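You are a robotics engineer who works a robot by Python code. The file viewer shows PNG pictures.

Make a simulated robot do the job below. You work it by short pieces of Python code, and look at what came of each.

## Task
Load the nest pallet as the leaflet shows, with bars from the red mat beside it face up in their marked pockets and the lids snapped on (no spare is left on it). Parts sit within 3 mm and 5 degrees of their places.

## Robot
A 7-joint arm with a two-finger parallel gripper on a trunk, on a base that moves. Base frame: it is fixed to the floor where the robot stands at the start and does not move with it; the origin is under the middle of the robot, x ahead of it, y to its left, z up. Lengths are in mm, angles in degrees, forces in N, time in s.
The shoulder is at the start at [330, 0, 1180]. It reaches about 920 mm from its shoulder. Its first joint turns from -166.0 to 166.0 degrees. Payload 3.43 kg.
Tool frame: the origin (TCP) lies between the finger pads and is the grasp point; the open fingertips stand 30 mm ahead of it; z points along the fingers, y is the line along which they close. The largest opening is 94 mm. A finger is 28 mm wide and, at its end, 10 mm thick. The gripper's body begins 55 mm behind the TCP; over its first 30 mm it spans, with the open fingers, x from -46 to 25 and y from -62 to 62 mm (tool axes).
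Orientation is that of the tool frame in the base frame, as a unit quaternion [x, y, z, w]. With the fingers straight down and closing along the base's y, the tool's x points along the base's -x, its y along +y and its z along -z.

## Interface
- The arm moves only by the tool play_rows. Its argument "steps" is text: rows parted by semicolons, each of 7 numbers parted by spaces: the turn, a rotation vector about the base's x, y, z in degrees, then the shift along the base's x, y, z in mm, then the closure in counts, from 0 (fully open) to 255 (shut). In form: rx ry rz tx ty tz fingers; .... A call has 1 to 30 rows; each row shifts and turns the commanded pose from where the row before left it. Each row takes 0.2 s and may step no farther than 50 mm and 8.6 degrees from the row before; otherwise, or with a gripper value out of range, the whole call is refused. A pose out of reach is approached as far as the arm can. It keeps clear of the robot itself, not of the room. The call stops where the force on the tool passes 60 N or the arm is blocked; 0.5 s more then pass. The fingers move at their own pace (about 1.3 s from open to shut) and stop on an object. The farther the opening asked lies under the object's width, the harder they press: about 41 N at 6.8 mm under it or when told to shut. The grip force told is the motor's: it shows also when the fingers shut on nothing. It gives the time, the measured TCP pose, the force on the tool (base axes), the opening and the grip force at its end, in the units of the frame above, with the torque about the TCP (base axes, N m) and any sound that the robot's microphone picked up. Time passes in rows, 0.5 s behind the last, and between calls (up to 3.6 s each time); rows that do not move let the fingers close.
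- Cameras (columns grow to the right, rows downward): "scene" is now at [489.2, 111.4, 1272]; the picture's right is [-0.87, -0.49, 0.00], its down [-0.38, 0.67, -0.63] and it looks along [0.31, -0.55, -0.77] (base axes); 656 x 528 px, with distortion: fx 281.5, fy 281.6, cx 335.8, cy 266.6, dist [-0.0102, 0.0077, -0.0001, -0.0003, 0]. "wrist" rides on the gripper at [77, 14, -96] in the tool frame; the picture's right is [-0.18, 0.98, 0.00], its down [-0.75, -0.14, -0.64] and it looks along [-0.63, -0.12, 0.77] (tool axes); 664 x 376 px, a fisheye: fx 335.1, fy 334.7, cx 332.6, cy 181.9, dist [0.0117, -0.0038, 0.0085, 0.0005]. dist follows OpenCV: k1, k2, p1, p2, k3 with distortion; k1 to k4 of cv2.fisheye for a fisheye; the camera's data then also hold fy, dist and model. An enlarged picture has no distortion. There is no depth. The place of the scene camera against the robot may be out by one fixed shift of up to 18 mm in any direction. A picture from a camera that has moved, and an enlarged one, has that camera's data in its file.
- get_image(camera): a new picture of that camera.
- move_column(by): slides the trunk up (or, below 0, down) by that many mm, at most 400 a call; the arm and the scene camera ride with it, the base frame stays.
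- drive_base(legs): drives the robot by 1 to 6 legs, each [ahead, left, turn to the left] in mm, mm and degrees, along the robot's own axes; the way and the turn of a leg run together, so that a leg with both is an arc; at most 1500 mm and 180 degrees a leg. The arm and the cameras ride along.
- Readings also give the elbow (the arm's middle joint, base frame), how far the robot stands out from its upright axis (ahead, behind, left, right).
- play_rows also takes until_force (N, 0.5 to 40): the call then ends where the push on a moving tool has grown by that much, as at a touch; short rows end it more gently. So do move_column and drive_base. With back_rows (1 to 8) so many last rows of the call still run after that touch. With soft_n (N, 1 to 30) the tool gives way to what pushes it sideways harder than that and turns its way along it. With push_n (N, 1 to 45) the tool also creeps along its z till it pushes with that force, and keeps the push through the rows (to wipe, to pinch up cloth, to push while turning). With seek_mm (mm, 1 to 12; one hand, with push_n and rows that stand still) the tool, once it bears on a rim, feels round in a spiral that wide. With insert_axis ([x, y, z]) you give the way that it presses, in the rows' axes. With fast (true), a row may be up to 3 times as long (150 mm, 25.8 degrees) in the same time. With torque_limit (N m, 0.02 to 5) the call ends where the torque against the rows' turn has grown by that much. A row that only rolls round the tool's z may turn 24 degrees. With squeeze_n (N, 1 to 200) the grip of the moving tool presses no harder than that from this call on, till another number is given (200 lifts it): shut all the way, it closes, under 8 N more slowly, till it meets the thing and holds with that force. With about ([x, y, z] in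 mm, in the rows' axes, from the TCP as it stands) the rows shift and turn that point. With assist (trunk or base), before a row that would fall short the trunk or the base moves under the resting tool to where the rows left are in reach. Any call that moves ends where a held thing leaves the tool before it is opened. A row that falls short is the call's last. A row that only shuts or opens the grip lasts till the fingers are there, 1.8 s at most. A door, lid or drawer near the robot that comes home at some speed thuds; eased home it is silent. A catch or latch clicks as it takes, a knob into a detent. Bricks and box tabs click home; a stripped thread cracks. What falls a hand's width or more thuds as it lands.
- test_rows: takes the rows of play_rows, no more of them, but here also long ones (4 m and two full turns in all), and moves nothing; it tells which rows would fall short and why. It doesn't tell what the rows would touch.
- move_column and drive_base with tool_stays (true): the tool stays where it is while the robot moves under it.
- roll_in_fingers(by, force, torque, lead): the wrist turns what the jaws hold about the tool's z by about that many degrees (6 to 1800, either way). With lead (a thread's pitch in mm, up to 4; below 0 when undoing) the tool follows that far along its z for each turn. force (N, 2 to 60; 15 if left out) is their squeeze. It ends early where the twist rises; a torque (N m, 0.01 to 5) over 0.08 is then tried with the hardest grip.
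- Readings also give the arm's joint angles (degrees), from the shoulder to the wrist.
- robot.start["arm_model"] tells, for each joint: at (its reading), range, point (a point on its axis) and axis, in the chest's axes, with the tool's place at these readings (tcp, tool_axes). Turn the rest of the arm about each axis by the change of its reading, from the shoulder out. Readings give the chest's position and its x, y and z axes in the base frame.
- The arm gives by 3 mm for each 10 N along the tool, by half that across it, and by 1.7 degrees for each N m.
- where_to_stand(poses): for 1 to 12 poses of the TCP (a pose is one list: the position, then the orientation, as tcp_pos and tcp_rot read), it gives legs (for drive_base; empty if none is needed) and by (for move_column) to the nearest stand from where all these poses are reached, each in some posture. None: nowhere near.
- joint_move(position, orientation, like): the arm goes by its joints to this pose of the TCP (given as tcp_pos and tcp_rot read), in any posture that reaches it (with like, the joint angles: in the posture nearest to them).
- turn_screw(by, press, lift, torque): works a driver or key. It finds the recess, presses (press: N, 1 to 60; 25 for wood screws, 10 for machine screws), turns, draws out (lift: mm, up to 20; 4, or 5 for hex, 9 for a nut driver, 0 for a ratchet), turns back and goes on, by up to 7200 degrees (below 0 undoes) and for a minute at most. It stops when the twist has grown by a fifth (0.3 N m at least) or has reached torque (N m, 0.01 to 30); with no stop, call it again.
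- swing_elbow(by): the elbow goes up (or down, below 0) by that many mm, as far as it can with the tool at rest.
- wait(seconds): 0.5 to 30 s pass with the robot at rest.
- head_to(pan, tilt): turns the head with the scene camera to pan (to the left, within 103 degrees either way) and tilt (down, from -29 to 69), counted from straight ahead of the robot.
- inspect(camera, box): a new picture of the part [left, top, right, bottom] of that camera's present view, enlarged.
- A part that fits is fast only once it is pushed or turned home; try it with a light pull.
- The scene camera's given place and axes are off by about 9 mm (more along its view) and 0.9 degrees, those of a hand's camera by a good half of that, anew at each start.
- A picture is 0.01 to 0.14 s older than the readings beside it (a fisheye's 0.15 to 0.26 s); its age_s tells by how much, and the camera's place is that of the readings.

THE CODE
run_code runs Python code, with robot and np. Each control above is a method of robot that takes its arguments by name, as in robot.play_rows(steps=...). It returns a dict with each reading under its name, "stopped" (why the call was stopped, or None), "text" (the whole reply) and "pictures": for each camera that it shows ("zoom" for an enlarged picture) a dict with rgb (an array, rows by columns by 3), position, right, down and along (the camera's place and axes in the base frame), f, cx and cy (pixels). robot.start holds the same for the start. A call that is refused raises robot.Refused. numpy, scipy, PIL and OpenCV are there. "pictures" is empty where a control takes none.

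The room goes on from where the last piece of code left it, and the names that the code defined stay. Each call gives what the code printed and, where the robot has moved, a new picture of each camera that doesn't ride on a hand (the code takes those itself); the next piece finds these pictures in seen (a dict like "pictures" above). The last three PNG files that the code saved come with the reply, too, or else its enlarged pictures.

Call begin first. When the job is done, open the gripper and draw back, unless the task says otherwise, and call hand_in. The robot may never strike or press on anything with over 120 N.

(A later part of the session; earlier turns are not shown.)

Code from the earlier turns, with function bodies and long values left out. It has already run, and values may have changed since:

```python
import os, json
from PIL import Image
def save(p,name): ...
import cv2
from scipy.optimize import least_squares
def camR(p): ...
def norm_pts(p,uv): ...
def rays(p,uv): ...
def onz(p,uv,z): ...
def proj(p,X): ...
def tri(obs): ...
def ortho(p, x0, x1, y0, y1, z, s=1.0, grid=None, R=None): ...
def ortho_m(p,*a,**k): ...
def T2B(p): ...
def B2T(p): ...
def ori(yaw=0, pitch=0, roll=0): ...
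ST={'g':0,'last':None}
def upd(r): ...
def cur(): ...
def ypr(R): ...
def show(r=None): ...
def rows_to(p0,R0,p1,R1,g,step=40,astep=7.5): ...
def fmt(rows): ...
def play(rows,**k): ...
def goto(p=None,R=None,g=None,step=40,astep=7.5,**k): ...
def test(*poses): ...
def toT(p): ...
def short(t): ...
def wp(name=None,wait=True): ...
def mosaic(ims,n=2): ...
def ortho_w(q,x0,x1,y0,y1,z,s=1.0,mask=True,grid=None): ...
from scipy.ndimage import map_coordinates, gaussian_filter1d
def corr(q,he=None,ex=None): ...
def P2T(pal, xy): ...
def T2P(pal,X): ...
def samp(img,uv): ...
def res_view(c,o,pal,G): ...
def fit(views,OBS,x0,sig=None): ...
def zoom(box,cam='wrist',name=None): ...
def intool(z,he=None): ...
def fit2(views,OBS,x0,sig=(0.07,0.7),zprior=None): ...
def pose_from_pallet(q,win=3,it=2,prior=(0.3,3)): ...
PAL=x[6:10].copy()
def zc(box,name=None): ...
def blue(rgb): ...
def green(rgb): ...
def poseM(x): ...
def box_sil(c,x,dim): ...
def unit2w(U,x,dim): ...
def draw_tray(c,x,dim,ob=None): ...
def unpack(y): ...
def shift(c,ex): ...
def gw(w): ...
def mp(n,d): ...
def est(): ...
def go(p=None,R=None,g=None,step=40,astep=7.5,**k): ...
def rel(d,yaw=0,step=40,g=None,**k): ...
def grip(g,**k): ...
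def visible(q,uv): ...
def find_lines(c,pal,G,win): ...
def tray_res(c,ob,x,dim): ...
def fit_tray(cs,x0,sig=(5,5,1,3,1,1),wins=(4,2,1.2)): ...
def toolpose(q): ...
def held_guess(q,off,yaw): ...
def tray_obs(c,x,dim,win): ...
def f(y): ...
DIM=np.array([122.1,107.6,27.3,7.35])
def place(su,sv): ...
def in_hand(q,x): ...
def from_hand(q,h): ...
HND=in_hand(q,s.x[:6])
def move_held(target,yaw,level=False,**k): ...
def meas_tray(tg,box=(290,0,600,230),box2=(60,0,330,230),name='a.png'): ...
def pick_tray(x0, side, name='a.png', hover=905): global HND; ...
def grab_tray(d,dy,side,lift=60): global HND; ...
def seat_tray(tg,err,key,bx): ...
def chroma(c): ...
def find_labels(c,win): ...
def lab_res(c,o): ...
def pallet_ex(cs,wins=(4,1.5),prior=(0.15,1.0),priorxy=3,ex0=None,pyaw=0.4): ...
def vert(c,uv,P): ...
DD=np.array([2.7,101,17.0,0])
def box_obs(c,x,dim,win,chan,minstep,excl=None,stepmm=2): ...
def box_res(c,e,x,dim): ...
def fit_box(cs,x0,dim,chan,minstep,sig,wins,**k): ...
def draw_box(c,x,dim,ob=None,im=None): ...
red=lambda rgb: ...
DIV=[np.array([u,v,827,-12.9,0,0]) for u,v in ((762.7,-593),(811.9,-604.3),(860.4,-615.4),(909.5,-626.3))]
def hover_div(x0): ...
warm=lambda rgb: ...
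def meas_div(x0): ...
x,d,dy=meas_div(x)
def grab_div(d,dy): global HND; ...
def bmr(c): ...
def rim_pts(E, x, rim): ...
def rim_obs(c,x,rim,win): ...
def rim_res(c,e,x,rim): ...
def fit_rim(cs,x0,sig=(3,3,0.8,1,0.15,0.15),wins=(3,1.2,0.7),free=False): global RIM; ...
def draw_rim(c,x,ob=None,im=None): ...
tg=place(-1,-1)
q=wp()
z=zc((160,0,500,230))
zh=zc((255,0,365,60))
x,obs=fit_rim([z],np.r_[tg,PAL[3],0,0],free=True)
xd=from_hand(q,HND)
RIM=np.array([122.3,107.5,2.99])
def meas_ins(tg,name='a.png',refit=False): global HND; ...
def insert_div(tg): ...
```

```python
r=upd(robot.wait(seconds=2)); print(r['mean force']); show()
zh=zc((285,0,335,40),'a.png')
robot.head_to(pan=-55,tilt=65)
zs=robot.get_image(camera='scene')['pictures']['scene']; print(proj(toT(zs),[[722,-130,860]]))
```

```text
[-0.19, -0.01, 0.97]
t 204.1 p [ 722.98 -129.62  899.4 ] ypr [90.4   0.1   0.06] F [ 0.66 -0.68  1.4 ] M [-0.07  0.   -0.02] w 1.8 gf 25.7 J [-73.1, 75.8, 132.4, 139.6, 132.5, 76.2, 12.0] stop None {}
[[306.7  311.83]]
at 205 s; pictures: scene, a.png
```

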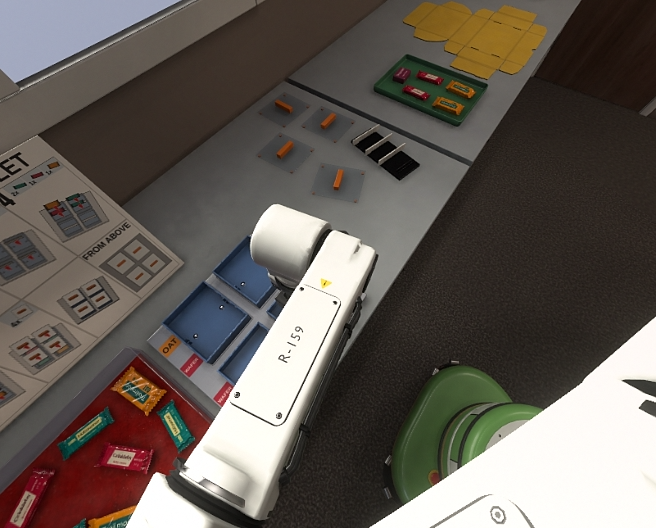

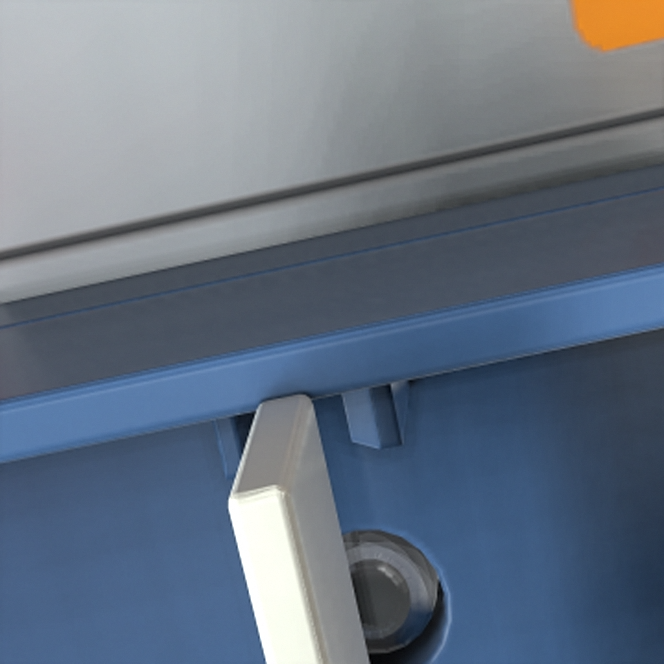

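```python
robot.head_to(pan=-40,tilt=55)
# the bottom of the divider is really at rim level: slide the in-hand estimate along the camera ray
cam_t=intool(z)['position']; e=HND[0]+np.array([50.5,0,0]); ray=(e-cam_t)/(e-cam_t)[2]
DCOR=-2.3*ray; HND=(HND[0]+DCOR,HND[1]); print(HND[0])
rel([0,0,2],step=2); rel([0,0.9,0]); err=meas_ins(tg)
r=rel([0,0,16.5-err[2]],step=1.5,until_force=3); show(); err=meas_ins(tg)
```

```text
[ 0.57  0.15 36.34]
rim [ 721.42 -129.35  834.16    0.5    -0.04   -0.08]  n [52, 77, 45, 39] res 0.06
box [ 720.82 -129.11  863.55    0.46    0.87   -0.1 ] n [33] res 0.02 sd [0.06 0.07 0.1  0.06 0.07 0.07]
  err du dv, above floor, dyaw [ 0.6  -0.24 22.04  0.04]  slip [-0.01  0.03 -0.  ]
t 209.1 p [ 722.51 -128.85  894.6 ] ypr [90.4   0.04  0.16] F [-0.08  0.63  0.1 ] M [ 0.03  0.01 -0.01] w 1.8 gf 25.5 J [-73.1, 75.6, 132.8, 139.1, 132.9, 75.9, 12.2] stop None {}
rim [ 722.83 -128.89  834.79    0.51   -0.01   -0.01]  n [50, 78, 45, 39] res 0.04
box [ 722.56 -128.28  858.8     0.49    0.95   -0.05] n [33] res 0.03 sd [0.06 0.07 0.1  0.07 0.07 0.07]
  err du dv, above floor, dyaw [ 0.27 -0.61 16.66  0.01]  slip [-0.01 -0.   -0.  ]
at 210 s; pictures: scene, a.png
```

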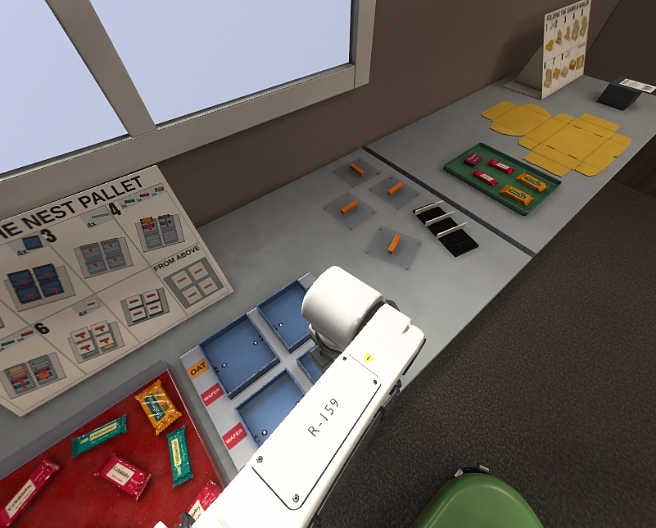

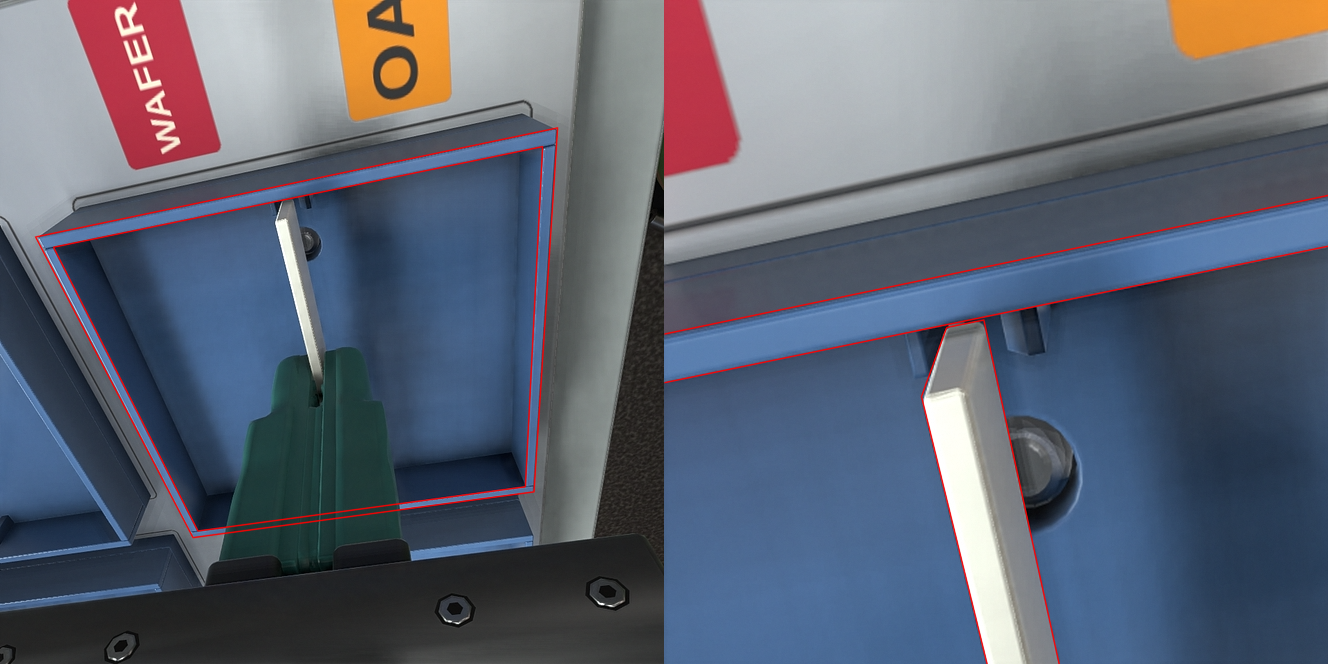

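```python
r=rel([0.25,0,9-err[2]],step=1.5,until_force=3); show(); err=meas_ins(tg)
if not r['stopped']:
    r=rel([err[0]*.7,0,-err[2]-3],step=1.5,until_force=4); show(); err=meas_ins(tg)
```

```text
t 211.3 p [ 722.23 -129.42  886.2 ] ypr [90.4  0.   0. ] F [-0.08  0.63 -1.5 ] M [-0.04 -0.02  0.01] w 1.8 gf 25.6 J [-73.0, 74.9, 133.7, 138.0, 133.9, 75.3, 12.4] stop None {}
rim [ 723.2  -129.44  833.87    0.49   -0.     -0.03]  n [51, 76, 45, 26] res 0.02
box [ 722.8  -129.61  849.6     0.44    0.98   -0.04] n [30] res 0.05 sd [0.06 0.09 0.1  0.07 0.07 0.07]
  err du dv, above floor, dyaw [0.4  0.17 8.39 0.03]  slip [-0.01 -1.03 -0.01]
STOPPED: stopped in row 8: the force on the tool changed by as much as was asked; the commanded pose now lies on the row's line, as far along as the tool got
t 214.1 p [ 721.61 -129.05  878.5 ] ypr [90.4  0.   0. ] F [-0.07  0.85  1.4 ] M [-0.03  0.02 -0.01] w 1.8 gf 25.5 J [-72.9, 74.2, 134.6, 136.9, 134.7, 74.7, 12.6] stop stopped in row 8: the force on the tool changed by as much as was asked; the commanded pose now lies on the row's line, as far along as the tool got {}
rim [ 721.81 -130.07  833.78    0.53    0.02   -0.07]  n [52, 70, 45, 0] res 0.03
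box [ 721.93 -129.1   841.38    0.41    0.92   -0.14] n [22] res 0.04 sd [0.06 0.25 0.1  0.07 0.07 0.07]
  err du dv, above floor, dyaw [-0.12 -0.97  0.25  0.12]  slip [-0.    0.48  0.  ]
at 215 s; pictures: scene, a.png
```

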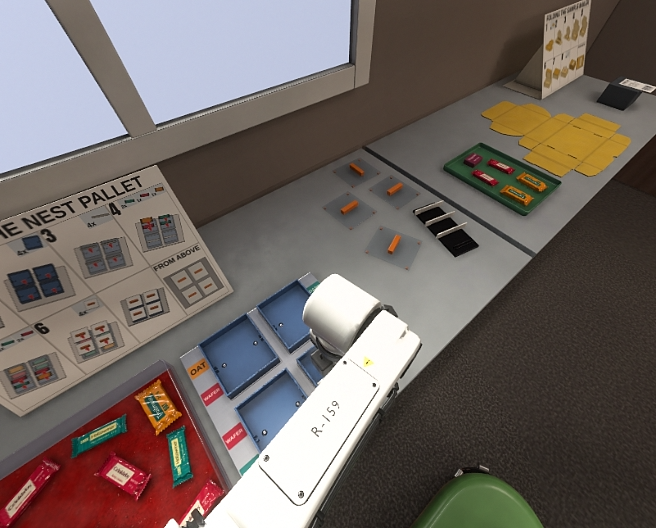

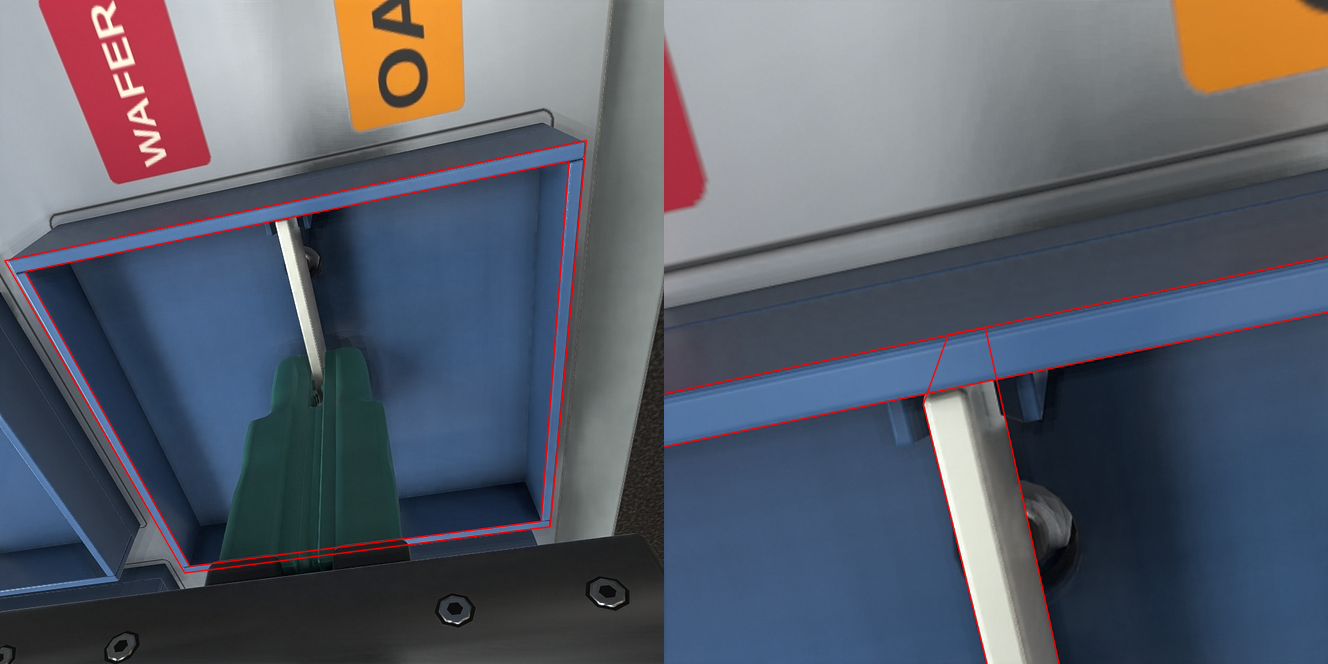

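```python
def release_div(name='b.png'):
    grip(gw(16)); rel([0,0,38],step=13); q=wp(); z=zc((190,0,470,200),name); show()
release_div()
go([780,-350,915],ori(85),g=gw(26))
def hover_div(x0):
    go([x0[0],x0[1],895],ori(90+x0[3]),g=gw(26)); show()
    return meas_div(x0)
go([811,-601,915],ori(77)); x,d,dy=hover_div(DIV[1]+[-0.8,3,0,-0.2,0,0]); print(d,dy)
```

```text
t 216.9 p [ 723.14 -128.77  916.4 ] ypr [90.9   0.16 -0.03] F [0.76 0.03 0.5 ] M [ 0.05  0.   -0.01] w 15.8 gf 0.2 J [-73.1, 77.8, 130.3, 141.8, 130.0, 76.9, 11.0] stop None {}
t 221.6 p [ 811.83 -602.08  895.6 ] ypr [76.74 -0.   -0.26] F [-0.14 -0.4  -1.  ] M [-0.    0.01  0.02] w 25.7 gf 0.1 J [9.8, 65.6, 97.4, 84.8, 114.1, 81.3, 5.0] stop None {}
box [ 809.63 -603.22  827.    -13.2     0.31   -0.01] n [100] res 0.09 sd [0.04 0.07 0.07 0.06 0.16 0.07]
[ -0.34  -2.22 -30.7 ] 0.08670221953718737
at 222 s; pictures: scene, b.png, a.png
```

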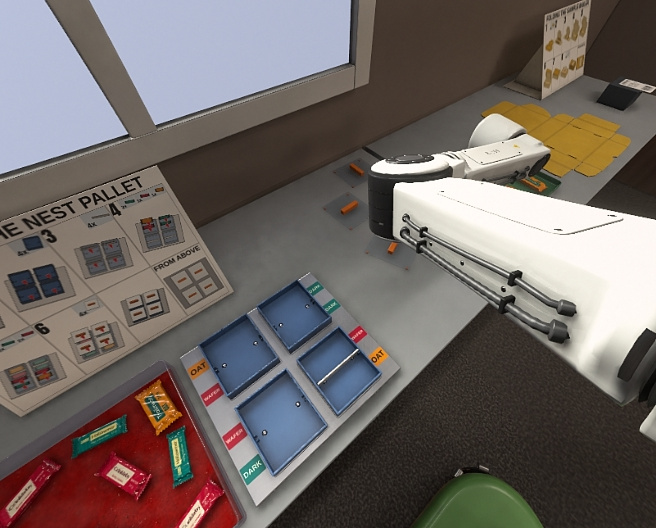

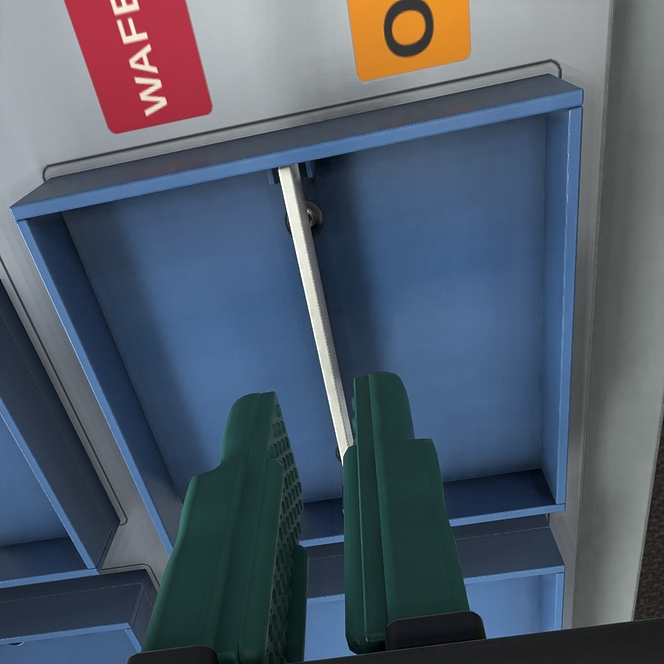

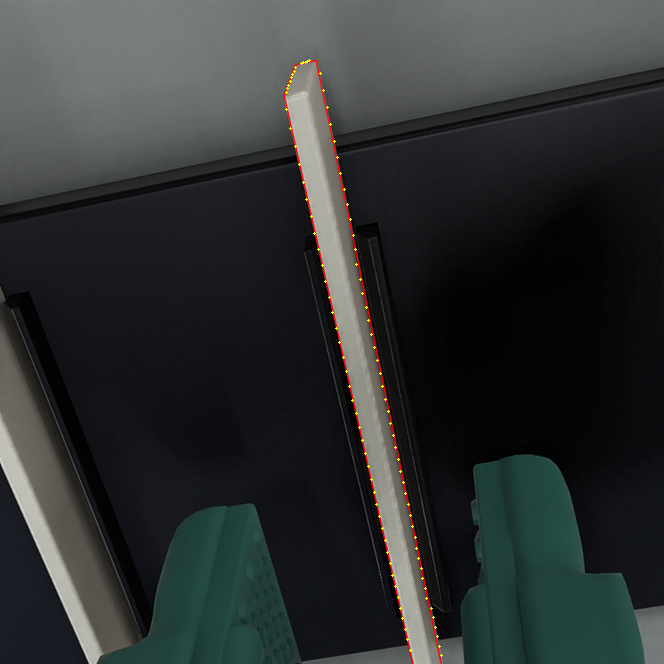

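```python
def insert_div(tg):
    def m():
        e=meas_ins(tg); e[1]+=0.45; return e
    err=m()
    for k in range(4):
        if abs(err[:2]).max()<0.3 and err[2]<23.5 and abs(err[3])<0.3: break
        rel([err[0],err[1],min(0,22.5-err[2])],err[3],step=2,until_force=3); err=m()
    r=rel([0,0,16.5-err[2]],step=1.5,until_force=3); show(); err=m()
    if r['stopped']: return False
    r=rel([err[0],0,9-err[2]],step=1.5,until_force=3); show(); err=m()
    if r['stopped']: return False
    r=rel([err[0]*.7,0,-err[2]-3],step=1.5,until_force=4); show(); err=m()
    return err[2]<1.5
def carry_div(key):
    global HND
    HND=(HND[0]+DCOR,HND[1]); tg=place(*key)
    go([790,-350,915],ori(85)); move_held([tg[0],tg[1],879],PAL[3]); move_held([tg[0],tg[1],867],PAL[3],step=6); show()
    return tg
grab_div(d,dy); tg=carry_div((-1,1)); ok=insert_div(tg); print(ok)
```

```text
t 224.2 p [ 810.36 -601.56  864.5 ] ypr [76.74 -0.   -0.26] F [-0.39  0.59 -0.5 ] M [-0.    0.01  0.02] w 25.7 gf 0.1 J [11.1, 63.7, 98.8, 81.0, 115.4, 78.3, 6.2] stop None {}
t 226.3 p [ 810.01 -603.38  863.9 ] ypr [76.58 -0.21 -0.1 ] F [ 0.71 -0.33  2.3 ] M [0.   0.01 0.03] w 1.9 gf 25.3 J [11.4, 63.7, 98.7, 80.6, 115.2, 78.3, 6.4] stop None {}
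t 227.5 p [ 810.8  -602.24  873.9 ] ypr [76.58 -0.16 -0.2 ] F [0.9  0.43 0.4 ] M [ 0.05 -0.04  0.01] w 1.9 gf 25.5 J [10.7, 63.7, 97.4, 82.3, 115.5, 80.1, 6.1] stop None {}
t 229.0 p [ 810.47 -602.72  915.9 ] ypr [76.58 -0.16 -0.2 ] F [ 0.22 -0.    0.4 ] M [0.02 0.02 0.03] w 1.9 gf 25.4 J [9.3, 66.8, 95.6, 87.1, 113.1, 83.9, 4.3] stop None {}
box [ 809.45 -601.88  879.11  -13.25    0.9     0.03] n [49] res 0.04 sd [0.09 0.08 0.17 0.14 0.22 0.17]
in hand [ 1.06 -0.09 37.35] [-90.03  -0.89 179.95]
t 235.4 p [720.8    2.52 899.1 ] ypr [90.65  0.    0.  ] F [-0.31  0.19 -0.5 ] M [0.01 0.   0.  ] w 1.9 gf 25.7 J [-87.5, 84.1, 131.3, 133.6, 125.3, 66.1, 33.2] stop None {}
rim [720.29   1.78 833.36   0.43   0.    -0.03]  n [51, 79, 45, 32] res 0.01
box [721.05   0.82 864.91   0.56   0.83  -0.13] n [34] res 0.04 sd [0.06 0.07 0.1  0.07 0.07 0.07]
  err du dv, above floor, dyaw [-0.76  0.96 24.21 -0.14]  slip [-0.03  0.03 -0.  ]
rim [720.54   3.91 834.71   0.49   0.    -0.09]  n [52, 80, 45, 32] res 0.02
box [721.4    4.7  864.78   0.62   0.79  -0.16] n [34] res 0.04 sd [0.06 0.07 0.1  0.07 0.07 0.07]
  err du dv, above floor, dyaw [-0.86 -0.79 22.72 -0.14]  slip [-0.01  0.04 -0.  ]
rim [720.46   2.12 835.13   0.59   0.    -0.06]  n [54, 78, 45, 32] res 0.01
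box [720.81   2.28 864.84   0.2    0.78  -0.11] n [34] res 0.03 sd [0.06 0.07 0.1  0.07 0.07 0.07]
  err du dv, above floor, dyaw [-0.35 -0.16 22.37  0.38]  slip [-0.    0.04 -0.  ]
rim [719.92   2.56 834.33   0.56  -0.05  -0.03]  n [53, 75, 45, 34] res 0.01
box [719.6    3.47 863.63   0.68   0.69  -0.06] n [34] res 0.03 sd [0.06 0.07 0.1  0.07 0.07 0.07]
  err du dv, above floor, dyaw [ 0.32 -0.91 21.96 -0.12]  slip [-0.    0.05 -0.  ]
rim [719.05   2.7  834.55   0.46   0.01  -0.02]  n [51, 78, 45, 33] res 0.01
box [719.01   2.21 863.54   0.57   0.81  -0.11] n [34] res 0.03 sd [0.06 0.07 0.1  0.07 0.07 0.07]
  err du dv, above floor, dyaw [ 0.04  0.49 21.65 -0.12]  slip [-0.01  0.03 -0.  ]
STOPPED: stopped in row 4: the force on the tool changed by as much as was asked; the commanded pose now lies on the row's line, as far along as the tool got
t 241.6 p [720.68   3.46 896.7 ] ypr [90.65  0.06 -0.1 ] F [-0.25  0.77  1.6 ] M [-0.08 -0.    0.02] w 1.9 gf 25.0 J [-87.6, 83.8, 131.7, 133.2, 125.6, 65.7, 33.4] stop stopped in row 4: the force on the tool changed by as much as was asked; the commanded pose now lies on the row's line, as far along as the tool got {}
rim [719.57   1.95 834.38   0.45   0.05  -0.03]  n [57, 76, 45, 31] res 0.01
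box [719.91   1.6  861.79   0.56   0.89  -0.21] n [34] res 0.03 sd [0.06 0.07 0.1  0.07 0.07 0.07]
  err du dv, above floor, dyaw [-0.34  0.35 20.06 -0.12]  slip [-0.01  0.04 -0.  ]
False
at 242 s; pictures: scene, a.png
```

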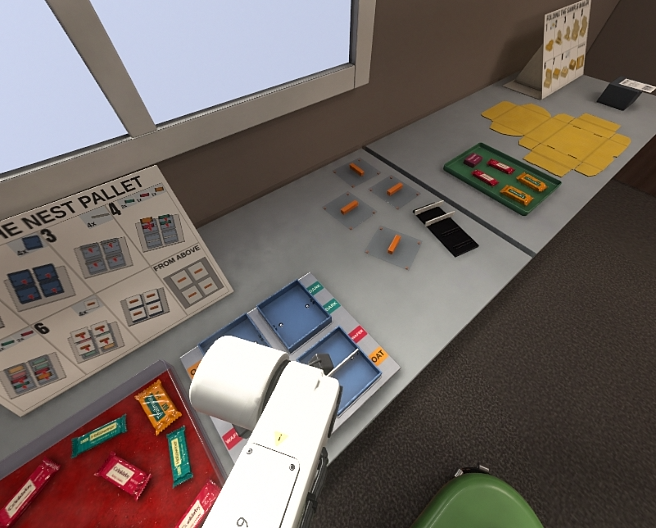

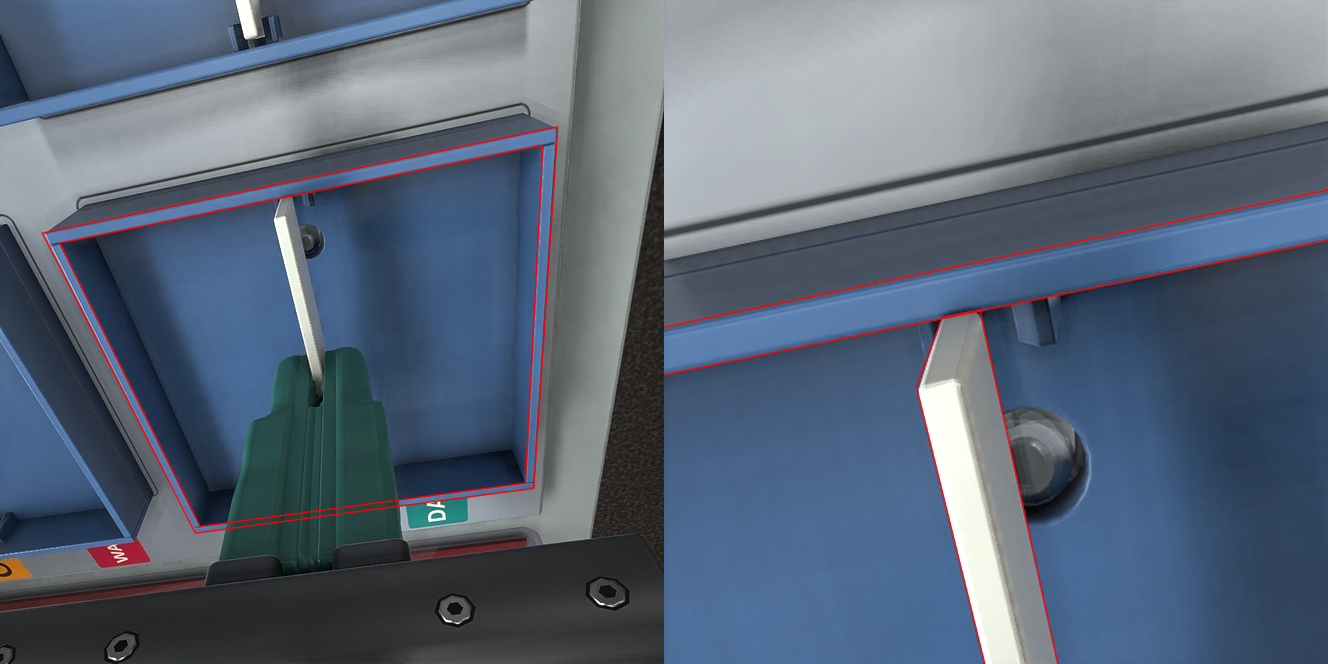

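```python
import io,contextlib
def quiet(f,*a,**k):
    with contextlib.redirect_stdout(io.StringIO()): return f(*a,**k)
def insert_div(tg):
    def m():
        e=quiet(meas_ins,tg); e[1]+=0.65; print('  err',e,'F',B2T(ST['last']['wrist_force']),'M',B2T(ST['last']['wrist_torque'])); return e
    err=m()
    for tr in range(4):
        for k in range(5):
            if abs(err[0])<0.6 and abs(err[1])<0.35 and 21<err[2]<23.5 and abs(err[3])<0.4: break
            if err[2]<21: rel([0,0,1.8]); err[2]+=1.8
            rel([err[0]*.8,err[1]*.7,22.2-err[2]],err[3]*.7,step=2); err=m()
        r=rel([0,0,16.5-err[2]],step=1.5,until_force=3); err=m()
        if not r['stopped']: break
    else: return False
    r=rel([err[0]*.7,0,9-err[2]],step=1.5,until_force=3); err=m()
    if r['stopped']: return False
    r=rel([err[0]*.7,0,-err[2]-3],step=1.5,until_force=4); show(); err=m()
    return err[2]<1.5
ok=insert_div(tg); print(ok)
```

```text
err [-0.33  1.   20.05 -0.12] F [-1.24  0.74  1.2 ] M [-0.07  0.01 -0.02]
  err [ 0.22  0.06 22.42 -0.13] F [-0.19 -0.53  0.  ] M [-0.01  0.    0.01]
  err [-0.03  0.04 16.3  -0.11] F [-0.61  0.59  0.  ] M [0.02 0.02 0.01]
  err [ 0.62  0.65  8.45 -0.08] F [-0.05 -0.13 -0.6 ] M [-0.01  0.   -0.03]
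STOPPED: stopped in row 8: the force on the tool changed by as much as was asked; the commanded pose now lies on the row's line, as far along as the tool got
t 249.7 p [720.86   3.55 876.9 ] ypr [90.65 -0.03 -0.16] F [ 0.21 -0.9   1.3 ] M [ 0.05 -0.01  0.03] w 1.9 gf 25.0 J [-87.2, 81.8, 133.7, 130.8, 127.9, 64.9, 33.5] stop stopped in row 8: the force on the tool changed by as much as was asked; the commanded pose now lies on the row's line, as far along as the tool got {}
  err [-0.03 -0.64  0.83 -0.1 ] F [-0.81 -0.16  1.5 ] M [ 0.04 -0.    0.01]
True
at 250 s; pictures: scene, a.png
```

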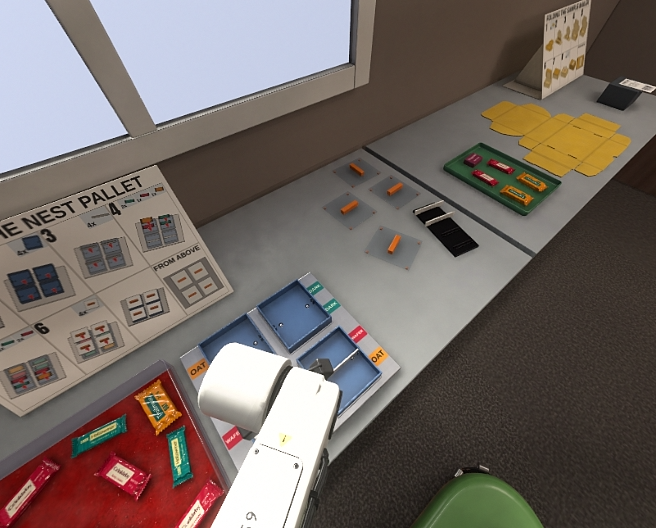

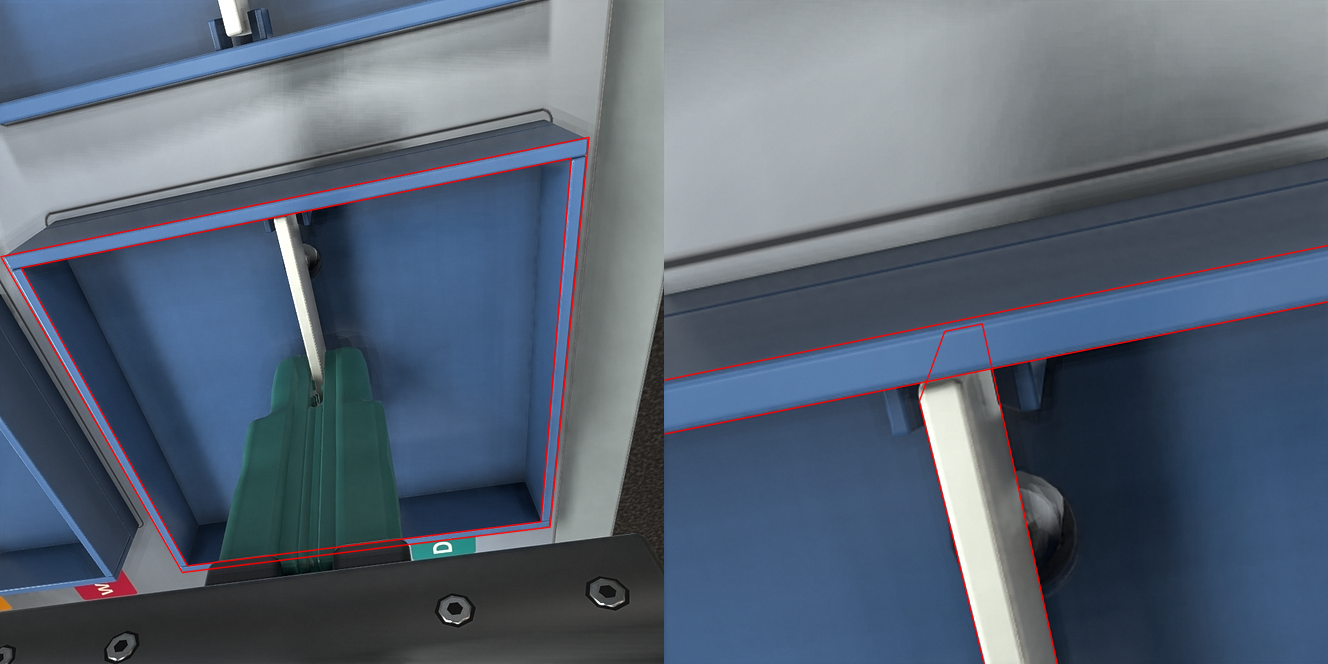

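```python
release_div('c.png')
go([800,-350,915],ori(85),g=gw(26)); go([859,-613,915],ori(77)); x,d,dy=hover_div(DIV[2]+[-1.5,2,0,-0.2,0,0]); print(d,dy)
assert abs(d[:2]).max()<5
grab_div(d,dy); os.replace('a.png','b.png'); tg=carry_div((1,1)); ok=insert_div(tg); print(ok)
```

```text
t 252.5 p [720.63   3.1  913.8 ] ypr [90.08 -0.04 -0.16] F [ 0.09  0.27 -0.6 ] M [-0.01  0.   -0.01] w 16.1 gf 0.0 J [-88.6, 85.2, 129.1, 135.6, 123.4, 67.7, 34.2] stop None {}
t 258.3 p [ 860.22 -613.53  893.7 ] ypr [76.84 -0.21 -0.36] F [ 0.71 -0.33 -0.2 ] M [-0.04  0.01 -0.01] w 25.7 gf 0.2 J [14.2, 67.2, 94.6, 72.1, 110.8, 79.1, 13.8] stop None {}
box [ 859.64 -613.49  827.    -13.1     0.14   -0.01] n [98] res 0.08 sd [0.04 0.07 0.07 0.06 0.16 0.07]
[ -0.04  -1.54 -28.93] -0.038563038700687
t 260.7 p [ 858.43 -615.37  865.2 ] ypr [76.94 -0.16 -0.2 ] F [0.23 0.44 0.5 ] M [-0.03 -0.01  0.01] w 25.7 gf 0.1 J [16.3, 65.4, 95.5, 67.3, 111.3, 76.1, 15.5] stop None {}
t 262.7 p [ 858.39 -615.28  865.3 ] ypr [76.94  0.21  0.1 ] F [-1.52 -0.06  1.8 ] M [-0.02  0.02  0.01] w 1.9 gf 25.4 J [16.2, 65.4, 95.3, 67.2, 111.1, 76.0, 15.8] stop None {}
t 263.8 p [ 859.56 -614.95  875.4 ] ypr [76.94  0.1   0.05] F [-0.37 -0.62 -0.6 ] M [0.02 0.03 0.  ] w 1.9 gf 25.5 J [15.4, 66.1, 95.2, 69.1, 110.9, 77.0, 15.0] stop None {}
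t 265.5 p [ 860.94 -615.51  916.4 ] ypr [76.94  0.1   0.05] F [-0.18  0.14  0.2 ] M [ 0.04  0.04 -0.01] w 1.9 gf 25.6 J [13.7, 68.1, 92.6, 73.8, 110.4, 81.6, 13.4] stop None {}
box [ 860.43 -615.23  879.    -13.09    0.92   -0.11] n [50] res 0.03 sd [0.09 0.08 0.17 0.14 0.22 0.17]
in hand [-0.23 -0.09 38.53] [-89.99  -0.89 179.97]
t 271.9 p [870.96   2.86 902.2 ] ypr [90.75  0.03  0.16] F [-0.02  0.98 -0.1 ] M [-0.02  0.04  0.  ] w 1.9 gf 25.8 J [-71.0, 77.2, 115.5, 110.2, 111.8, 71.5, 43.4] stop None {}
  err [-0.09  1.51 24.35 -0.09] F [-0.09 -0.27 -0.4 ] M [-0.02  0.    0.01]
  err [ 0.38  0.64 22.12 -0.09] F [-0.62  0.15  0.2 ] M [ 0.03 -0.01 -0.02]
  err [ 0.35  0.61 22.17 -0.09] F [ 0.31  0.04 -1.1 ] M [-0.01 -0.03  0.04]
  err [-0.43 -0.22 21.77 -0.09] F [-0.59 -0.61  0.5 ] M [-0.01  0.05  0.03]
  err [-0.62 -0.18 17.07 -0.08] F [-0.36  0.05 -0.3 ] M [-0.02  0.04  0.01]
  err [-0.06  0.21  9.11 -0.02] F [ 0.49 -0.1   0.8 ] M [0.   0.   0.02]
STOPPED: stopped in row 9: the force on the tool changed by as much as was asked; the commanded pose now lies on the row's line, as far along as the tool got
t 281.8 p [869.37   3.88 877.8 ] ypr [90.75  0.19  0.12] F [-0.58 -0.17  1.7 ] M [-0.12 -0.02  0.  ] w 1.9 gf 25.2 J [-70.7, 75.0, 116.8, 107.6, 113.5, 70.2, 44.5] stop stopped in row 9: the force on the tool changed by as much as was asked; the commanded pose now lies on the row's line, as far along as the tool got {}
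  err [-0.22  0.11  0.71  0.17] F [-0.93  0.33  1.2 ] M [-0.11 -0.01 -0.02]
True
at 282 s; pictures: scene, c.png, b.png, a.png
```

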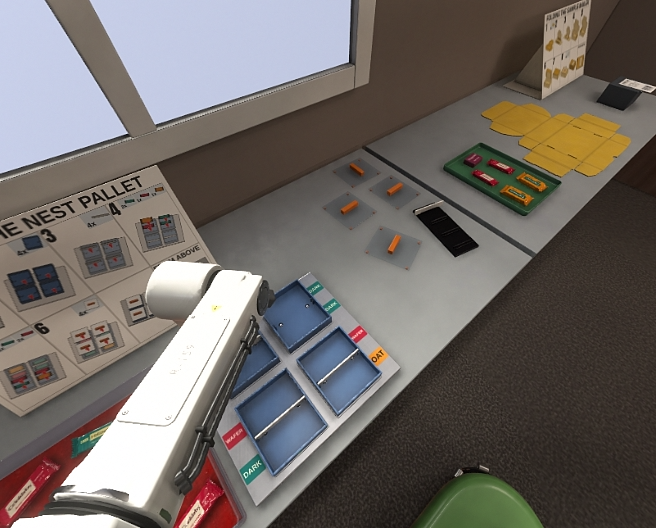

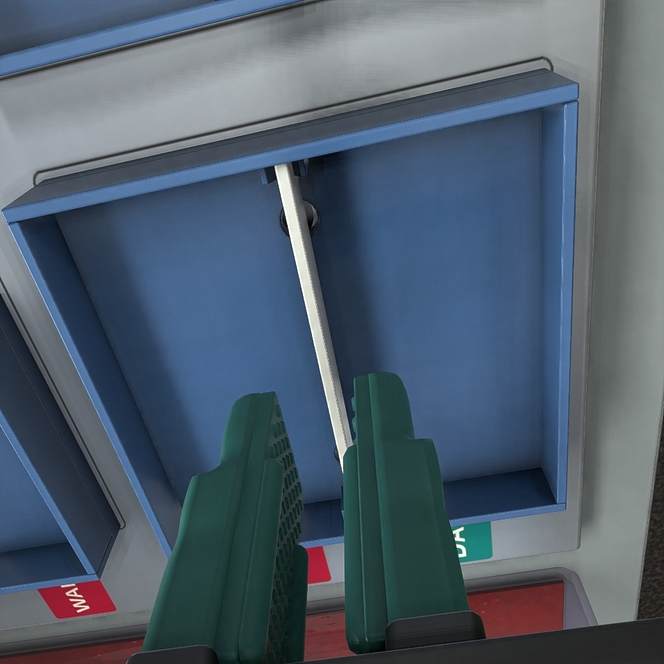

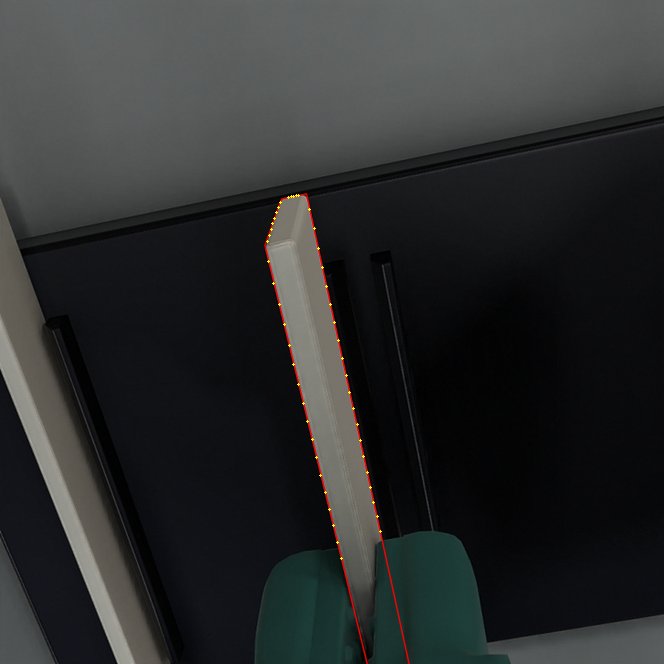

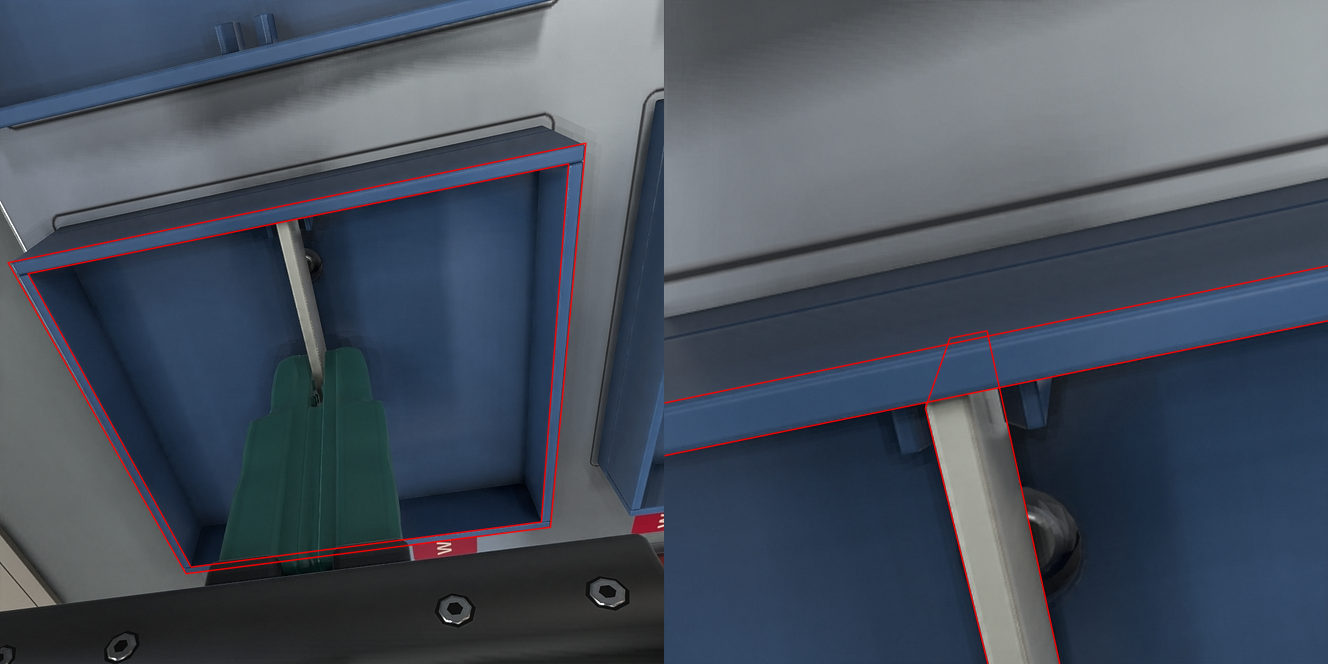

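```python
release_div('c.png')
print(test(([850,-350,915],ori(85)),([908,-625,915],ori(77)),([908,-625,864],ori(77))))
go([850,-350,915],ori(85),g=gw(26)); go([908,-625,915],ori(77)); x,d,dy=hover_div(DIV[3]+[-1.,1.5,0,-0.2,0,0]); print(d,dy)
assert abs(d[:2]).max()<5
grab_div(d,dy); tg=carry_div((1,-1)); ok=insert_div(tg); print(ok)
```

```text
t 284.6 p [869.7    4.59 917.5 ] ypr [90.75  0.19  0.12] F [-0.35  0.28  0.5 ] M [-0.    0.01 -0.02] w 15.5 gf 0.1 J [-71.6, 78.5, 114.1, 111.7, 110.2, 72.5, 43.5] stop None {}
every row is in reach
t 289.5 p [ 908.87 -625.3   894.6 ] ypr [76.84  0.    0.  ] F [ 0.62 -0.15  0.7 ] M [-0.03 -0.   -0.01] w 26.1 gf 0.0 J [22.3, 69.8, 93.5, 52.4, 104.3, 75.2, 25.8] stop None {}
box [ 908.02 -625.28  827.    -13.22    0.41   -0.01] n [98] res 0.06 sd [0.04 0.07 0.07 0.05 0.16 0.07]
[ -0.56   0.33 -29.88] 0.07216082921696909
t 292.3 p [ 906.91 -627.    864.5 ] ypr [76.84  0.05 -0.1 ] F [-0.98  0.42 -0.9 ] M [-0.03 -0.04 -0.01] w 26.1 gf 0.2 J [25.4, 67.7, 93.9, 46.0, 104.0, 72.0, 28.7] stop None {}
t 294.1 p [ 907.4 -627.1  864.8] ypr [76.99  0.1   0.05] F [-0.34  0.95 -0.2 ] M [-0.02  0.02  0.  ] w 1.9 gf 25.3 J [25.6, 67.7, 93.8, 45.6, 103.9, 72.0, 28.9] stop None {}
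t 295.3 p [ 908.97 -626.91  874.2 ] ypr [76.99  0.1   0.05] F [ 0.66 -0.68 -0.5 ] M [0.   0.01 0.03] w 1.9 gf 25.1 J [24.2, 68.4, 93.9, 48.4, 104.1, 73.1, 27.5] stop None {}
t 296.9 p [ 908.35 -626.54  916.  ] ypr [76.99  0.1   0.05] F [-0.22  0.   -0.2 ] M [ 0.01 -0.04  0.02] w 1.9 gf 25.6 J [20.0, 71.3, 92.5, 57.6, 104.7, 78.1, 23.5] stop None {}
box [ 907.41 -625.07  877.97  -13.15    0.89   -0.02] n [49] res 0.03 sd [0.09 0.08 0.17 0.14 0.22 0.17]
in hand [-0.23 -0.13 37.82] [-90.03  -0.92 179.95]
t 302.0 p [ 871.18 -127.44  901.8 ] ypr [90.75 -0.13 -0.22] F [-0.01 -0.67  0.1 ] M [-0.03 -0.01 -0.05] w 1.9 gf 25.6 J [-59.3, 74.1, 115.3, 116.2, 116.4, 75.6, 25.2] stop None {}
  err [-0.24  0.05 24.98 -0.02] F [ 0.36  0.17 -0.1 ] M [-0.01  0.    0.01]
  err [ 0.75 -0.04 22.02  0.  ] F [ 0.35 -0.5   0.6 ] M [ 0.   -0.01 -0.02]
  err [-0.26  0.51 22.68 -0.  ] F [ 0.26 -0.54 -0.3 ] M [-0.01 -0.02  0.  ]
  err [ 0.11 -0.31 21.96 -0.01] F [-0.55 -0.48 -0.9 ] M [-0.    0.01  0.01]
  err [ 0.16  0.12 16.4   0.  ] F [0.31 0.04 0.1 ] M [-0.01  0.02  0.  ]
  err [-0.1  -0.17  8.51 -0.  ] F [ 0.18 -0.14  0.1 ] M [-0.    0.01  0.02]
STOPPED: stopped in row 8: the force on the tool changed by as much as was asked; the commanded pose now lies on the row's line, as far along as the tool got
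t 311.8 p [ 870.77 -127.52  876.8 ] ypr [90.65 -0.19 -0.12] F [-0.47 -1.11  0.9 ] M [-0.03  0.01 -0.06] w 1.9 gf 25.6 J [-58.7, 72.2, 117.5, 113.4, 118.5, 73.6, 25.9] stop stopped in row 8: the force on the tool changed by as much as was asked; the commanded pose now lies on the row's line, as far along as the tool got {}
  err [-0.27 -0.72  0.31  0.06] F [-1.44 -0.24  1.4 ] M [-0.01  0.09 -0.05]
True
at 312 s; pictures: scene, c.png, a.png
```

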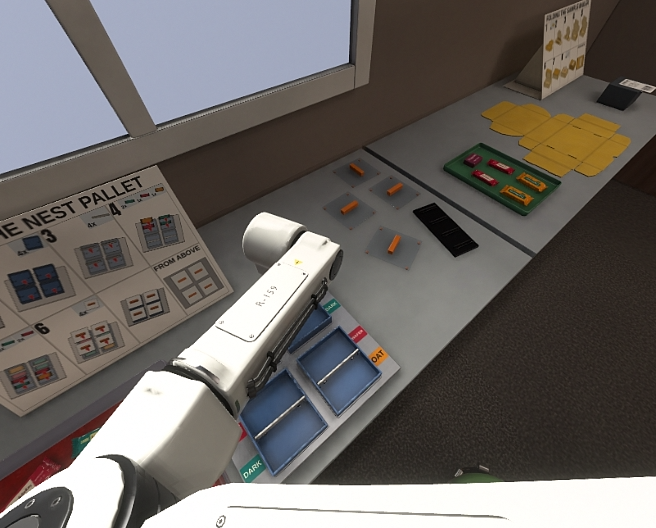

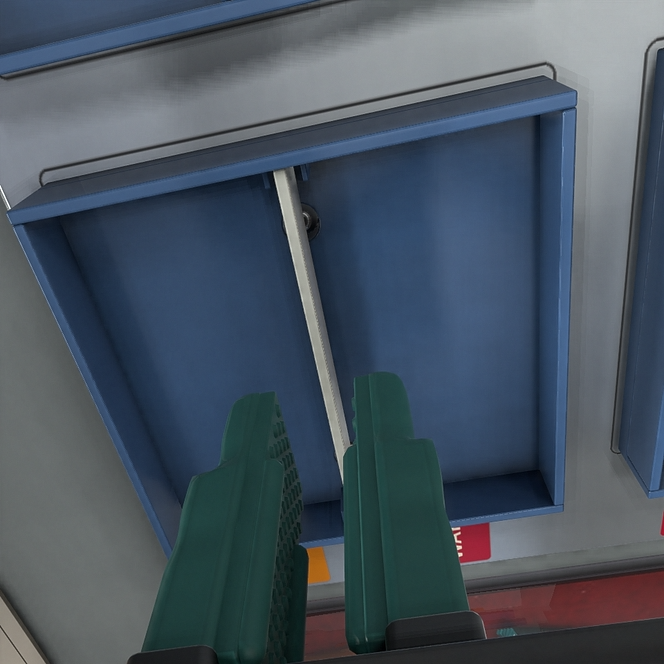

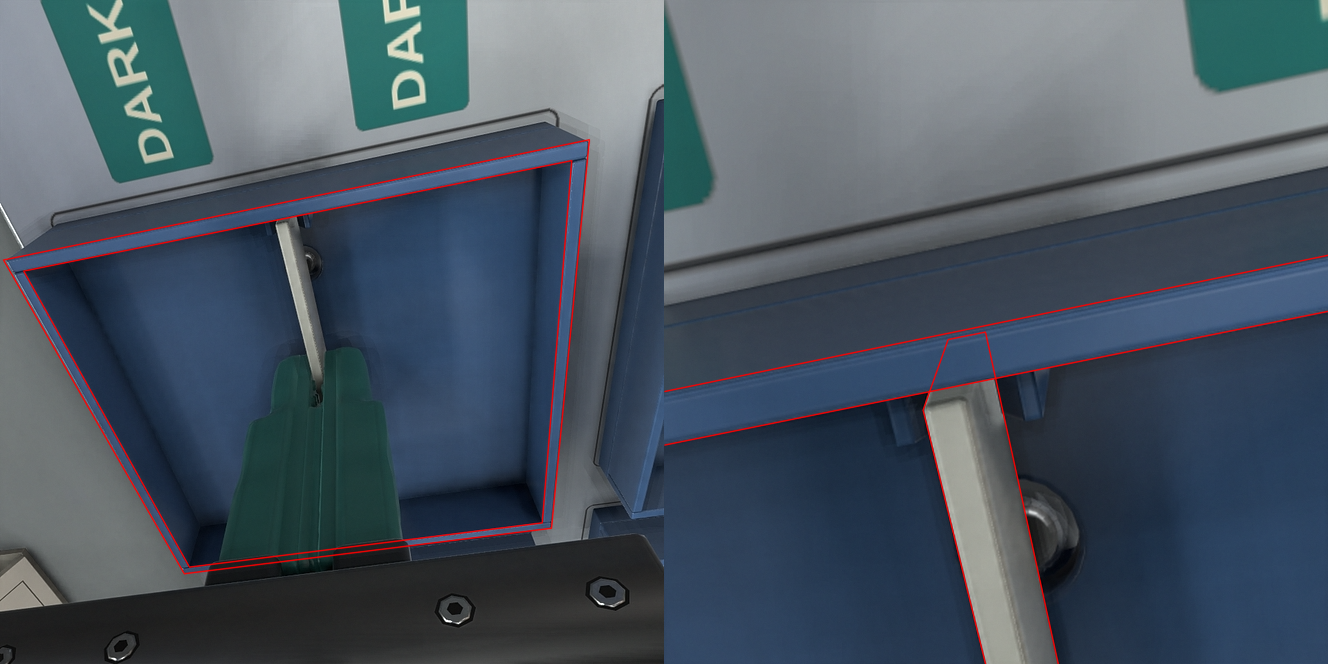

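```python
release_div('c.png')
go([850,-100,980],ori(45,10)); go([840,-65,1000],ori(0,25),g=0); q=wp(); z=zc((130,0,560,250),'a.png'); show()
go([840,-65,1010],ori(0,25))
r=upd(robot.drive_base(legs=[[-40,335,0]])); show(); print(r['robot x, y, heading'],B2T(r['chest position']))
q=wp('b.png')
```

```text
t 314.7 p [ 871.76 -127.27  915.6 ] ypr [90.65 -0.19 -0.12] F [-0.1  -0.49  0.1 ] M [0.   0.   0.03] w 16.2 gf 0.1 J [-59.4, 75.5, 114.5, 117.6, 114.9, 76.1, 24.8] stop None {}
t 318.9 p [842.75 -66.88 999.9 ] ypr [-0.22 24.82  0.28] F [ 0.21 -0.9  -0.1 ] M [0.   0.   0.01] w 94.1 gf 0.0 J [-59.4, 82.9, 102.9, 109.4, 81.9, 96.1, 128.9] stop None {}
t 322.2 p [ 799.36  269.75 1010.2 ] ypr [ 0.11 24.87  0.1 ] F [ 0.4  -0.37  0.6 ] M [-0.    0.03 -0.03] w 94.1 gf 0.2 J [-60.2, 83.7, 102.1, 110.5, 80.8, 96.5, 128.1] stop None {}
[127.0, 119.1, -25.7] [ 397.36  161.45 1323.5 ]
at 323 s; pictures: scene, c.png, a.png, b.png
```

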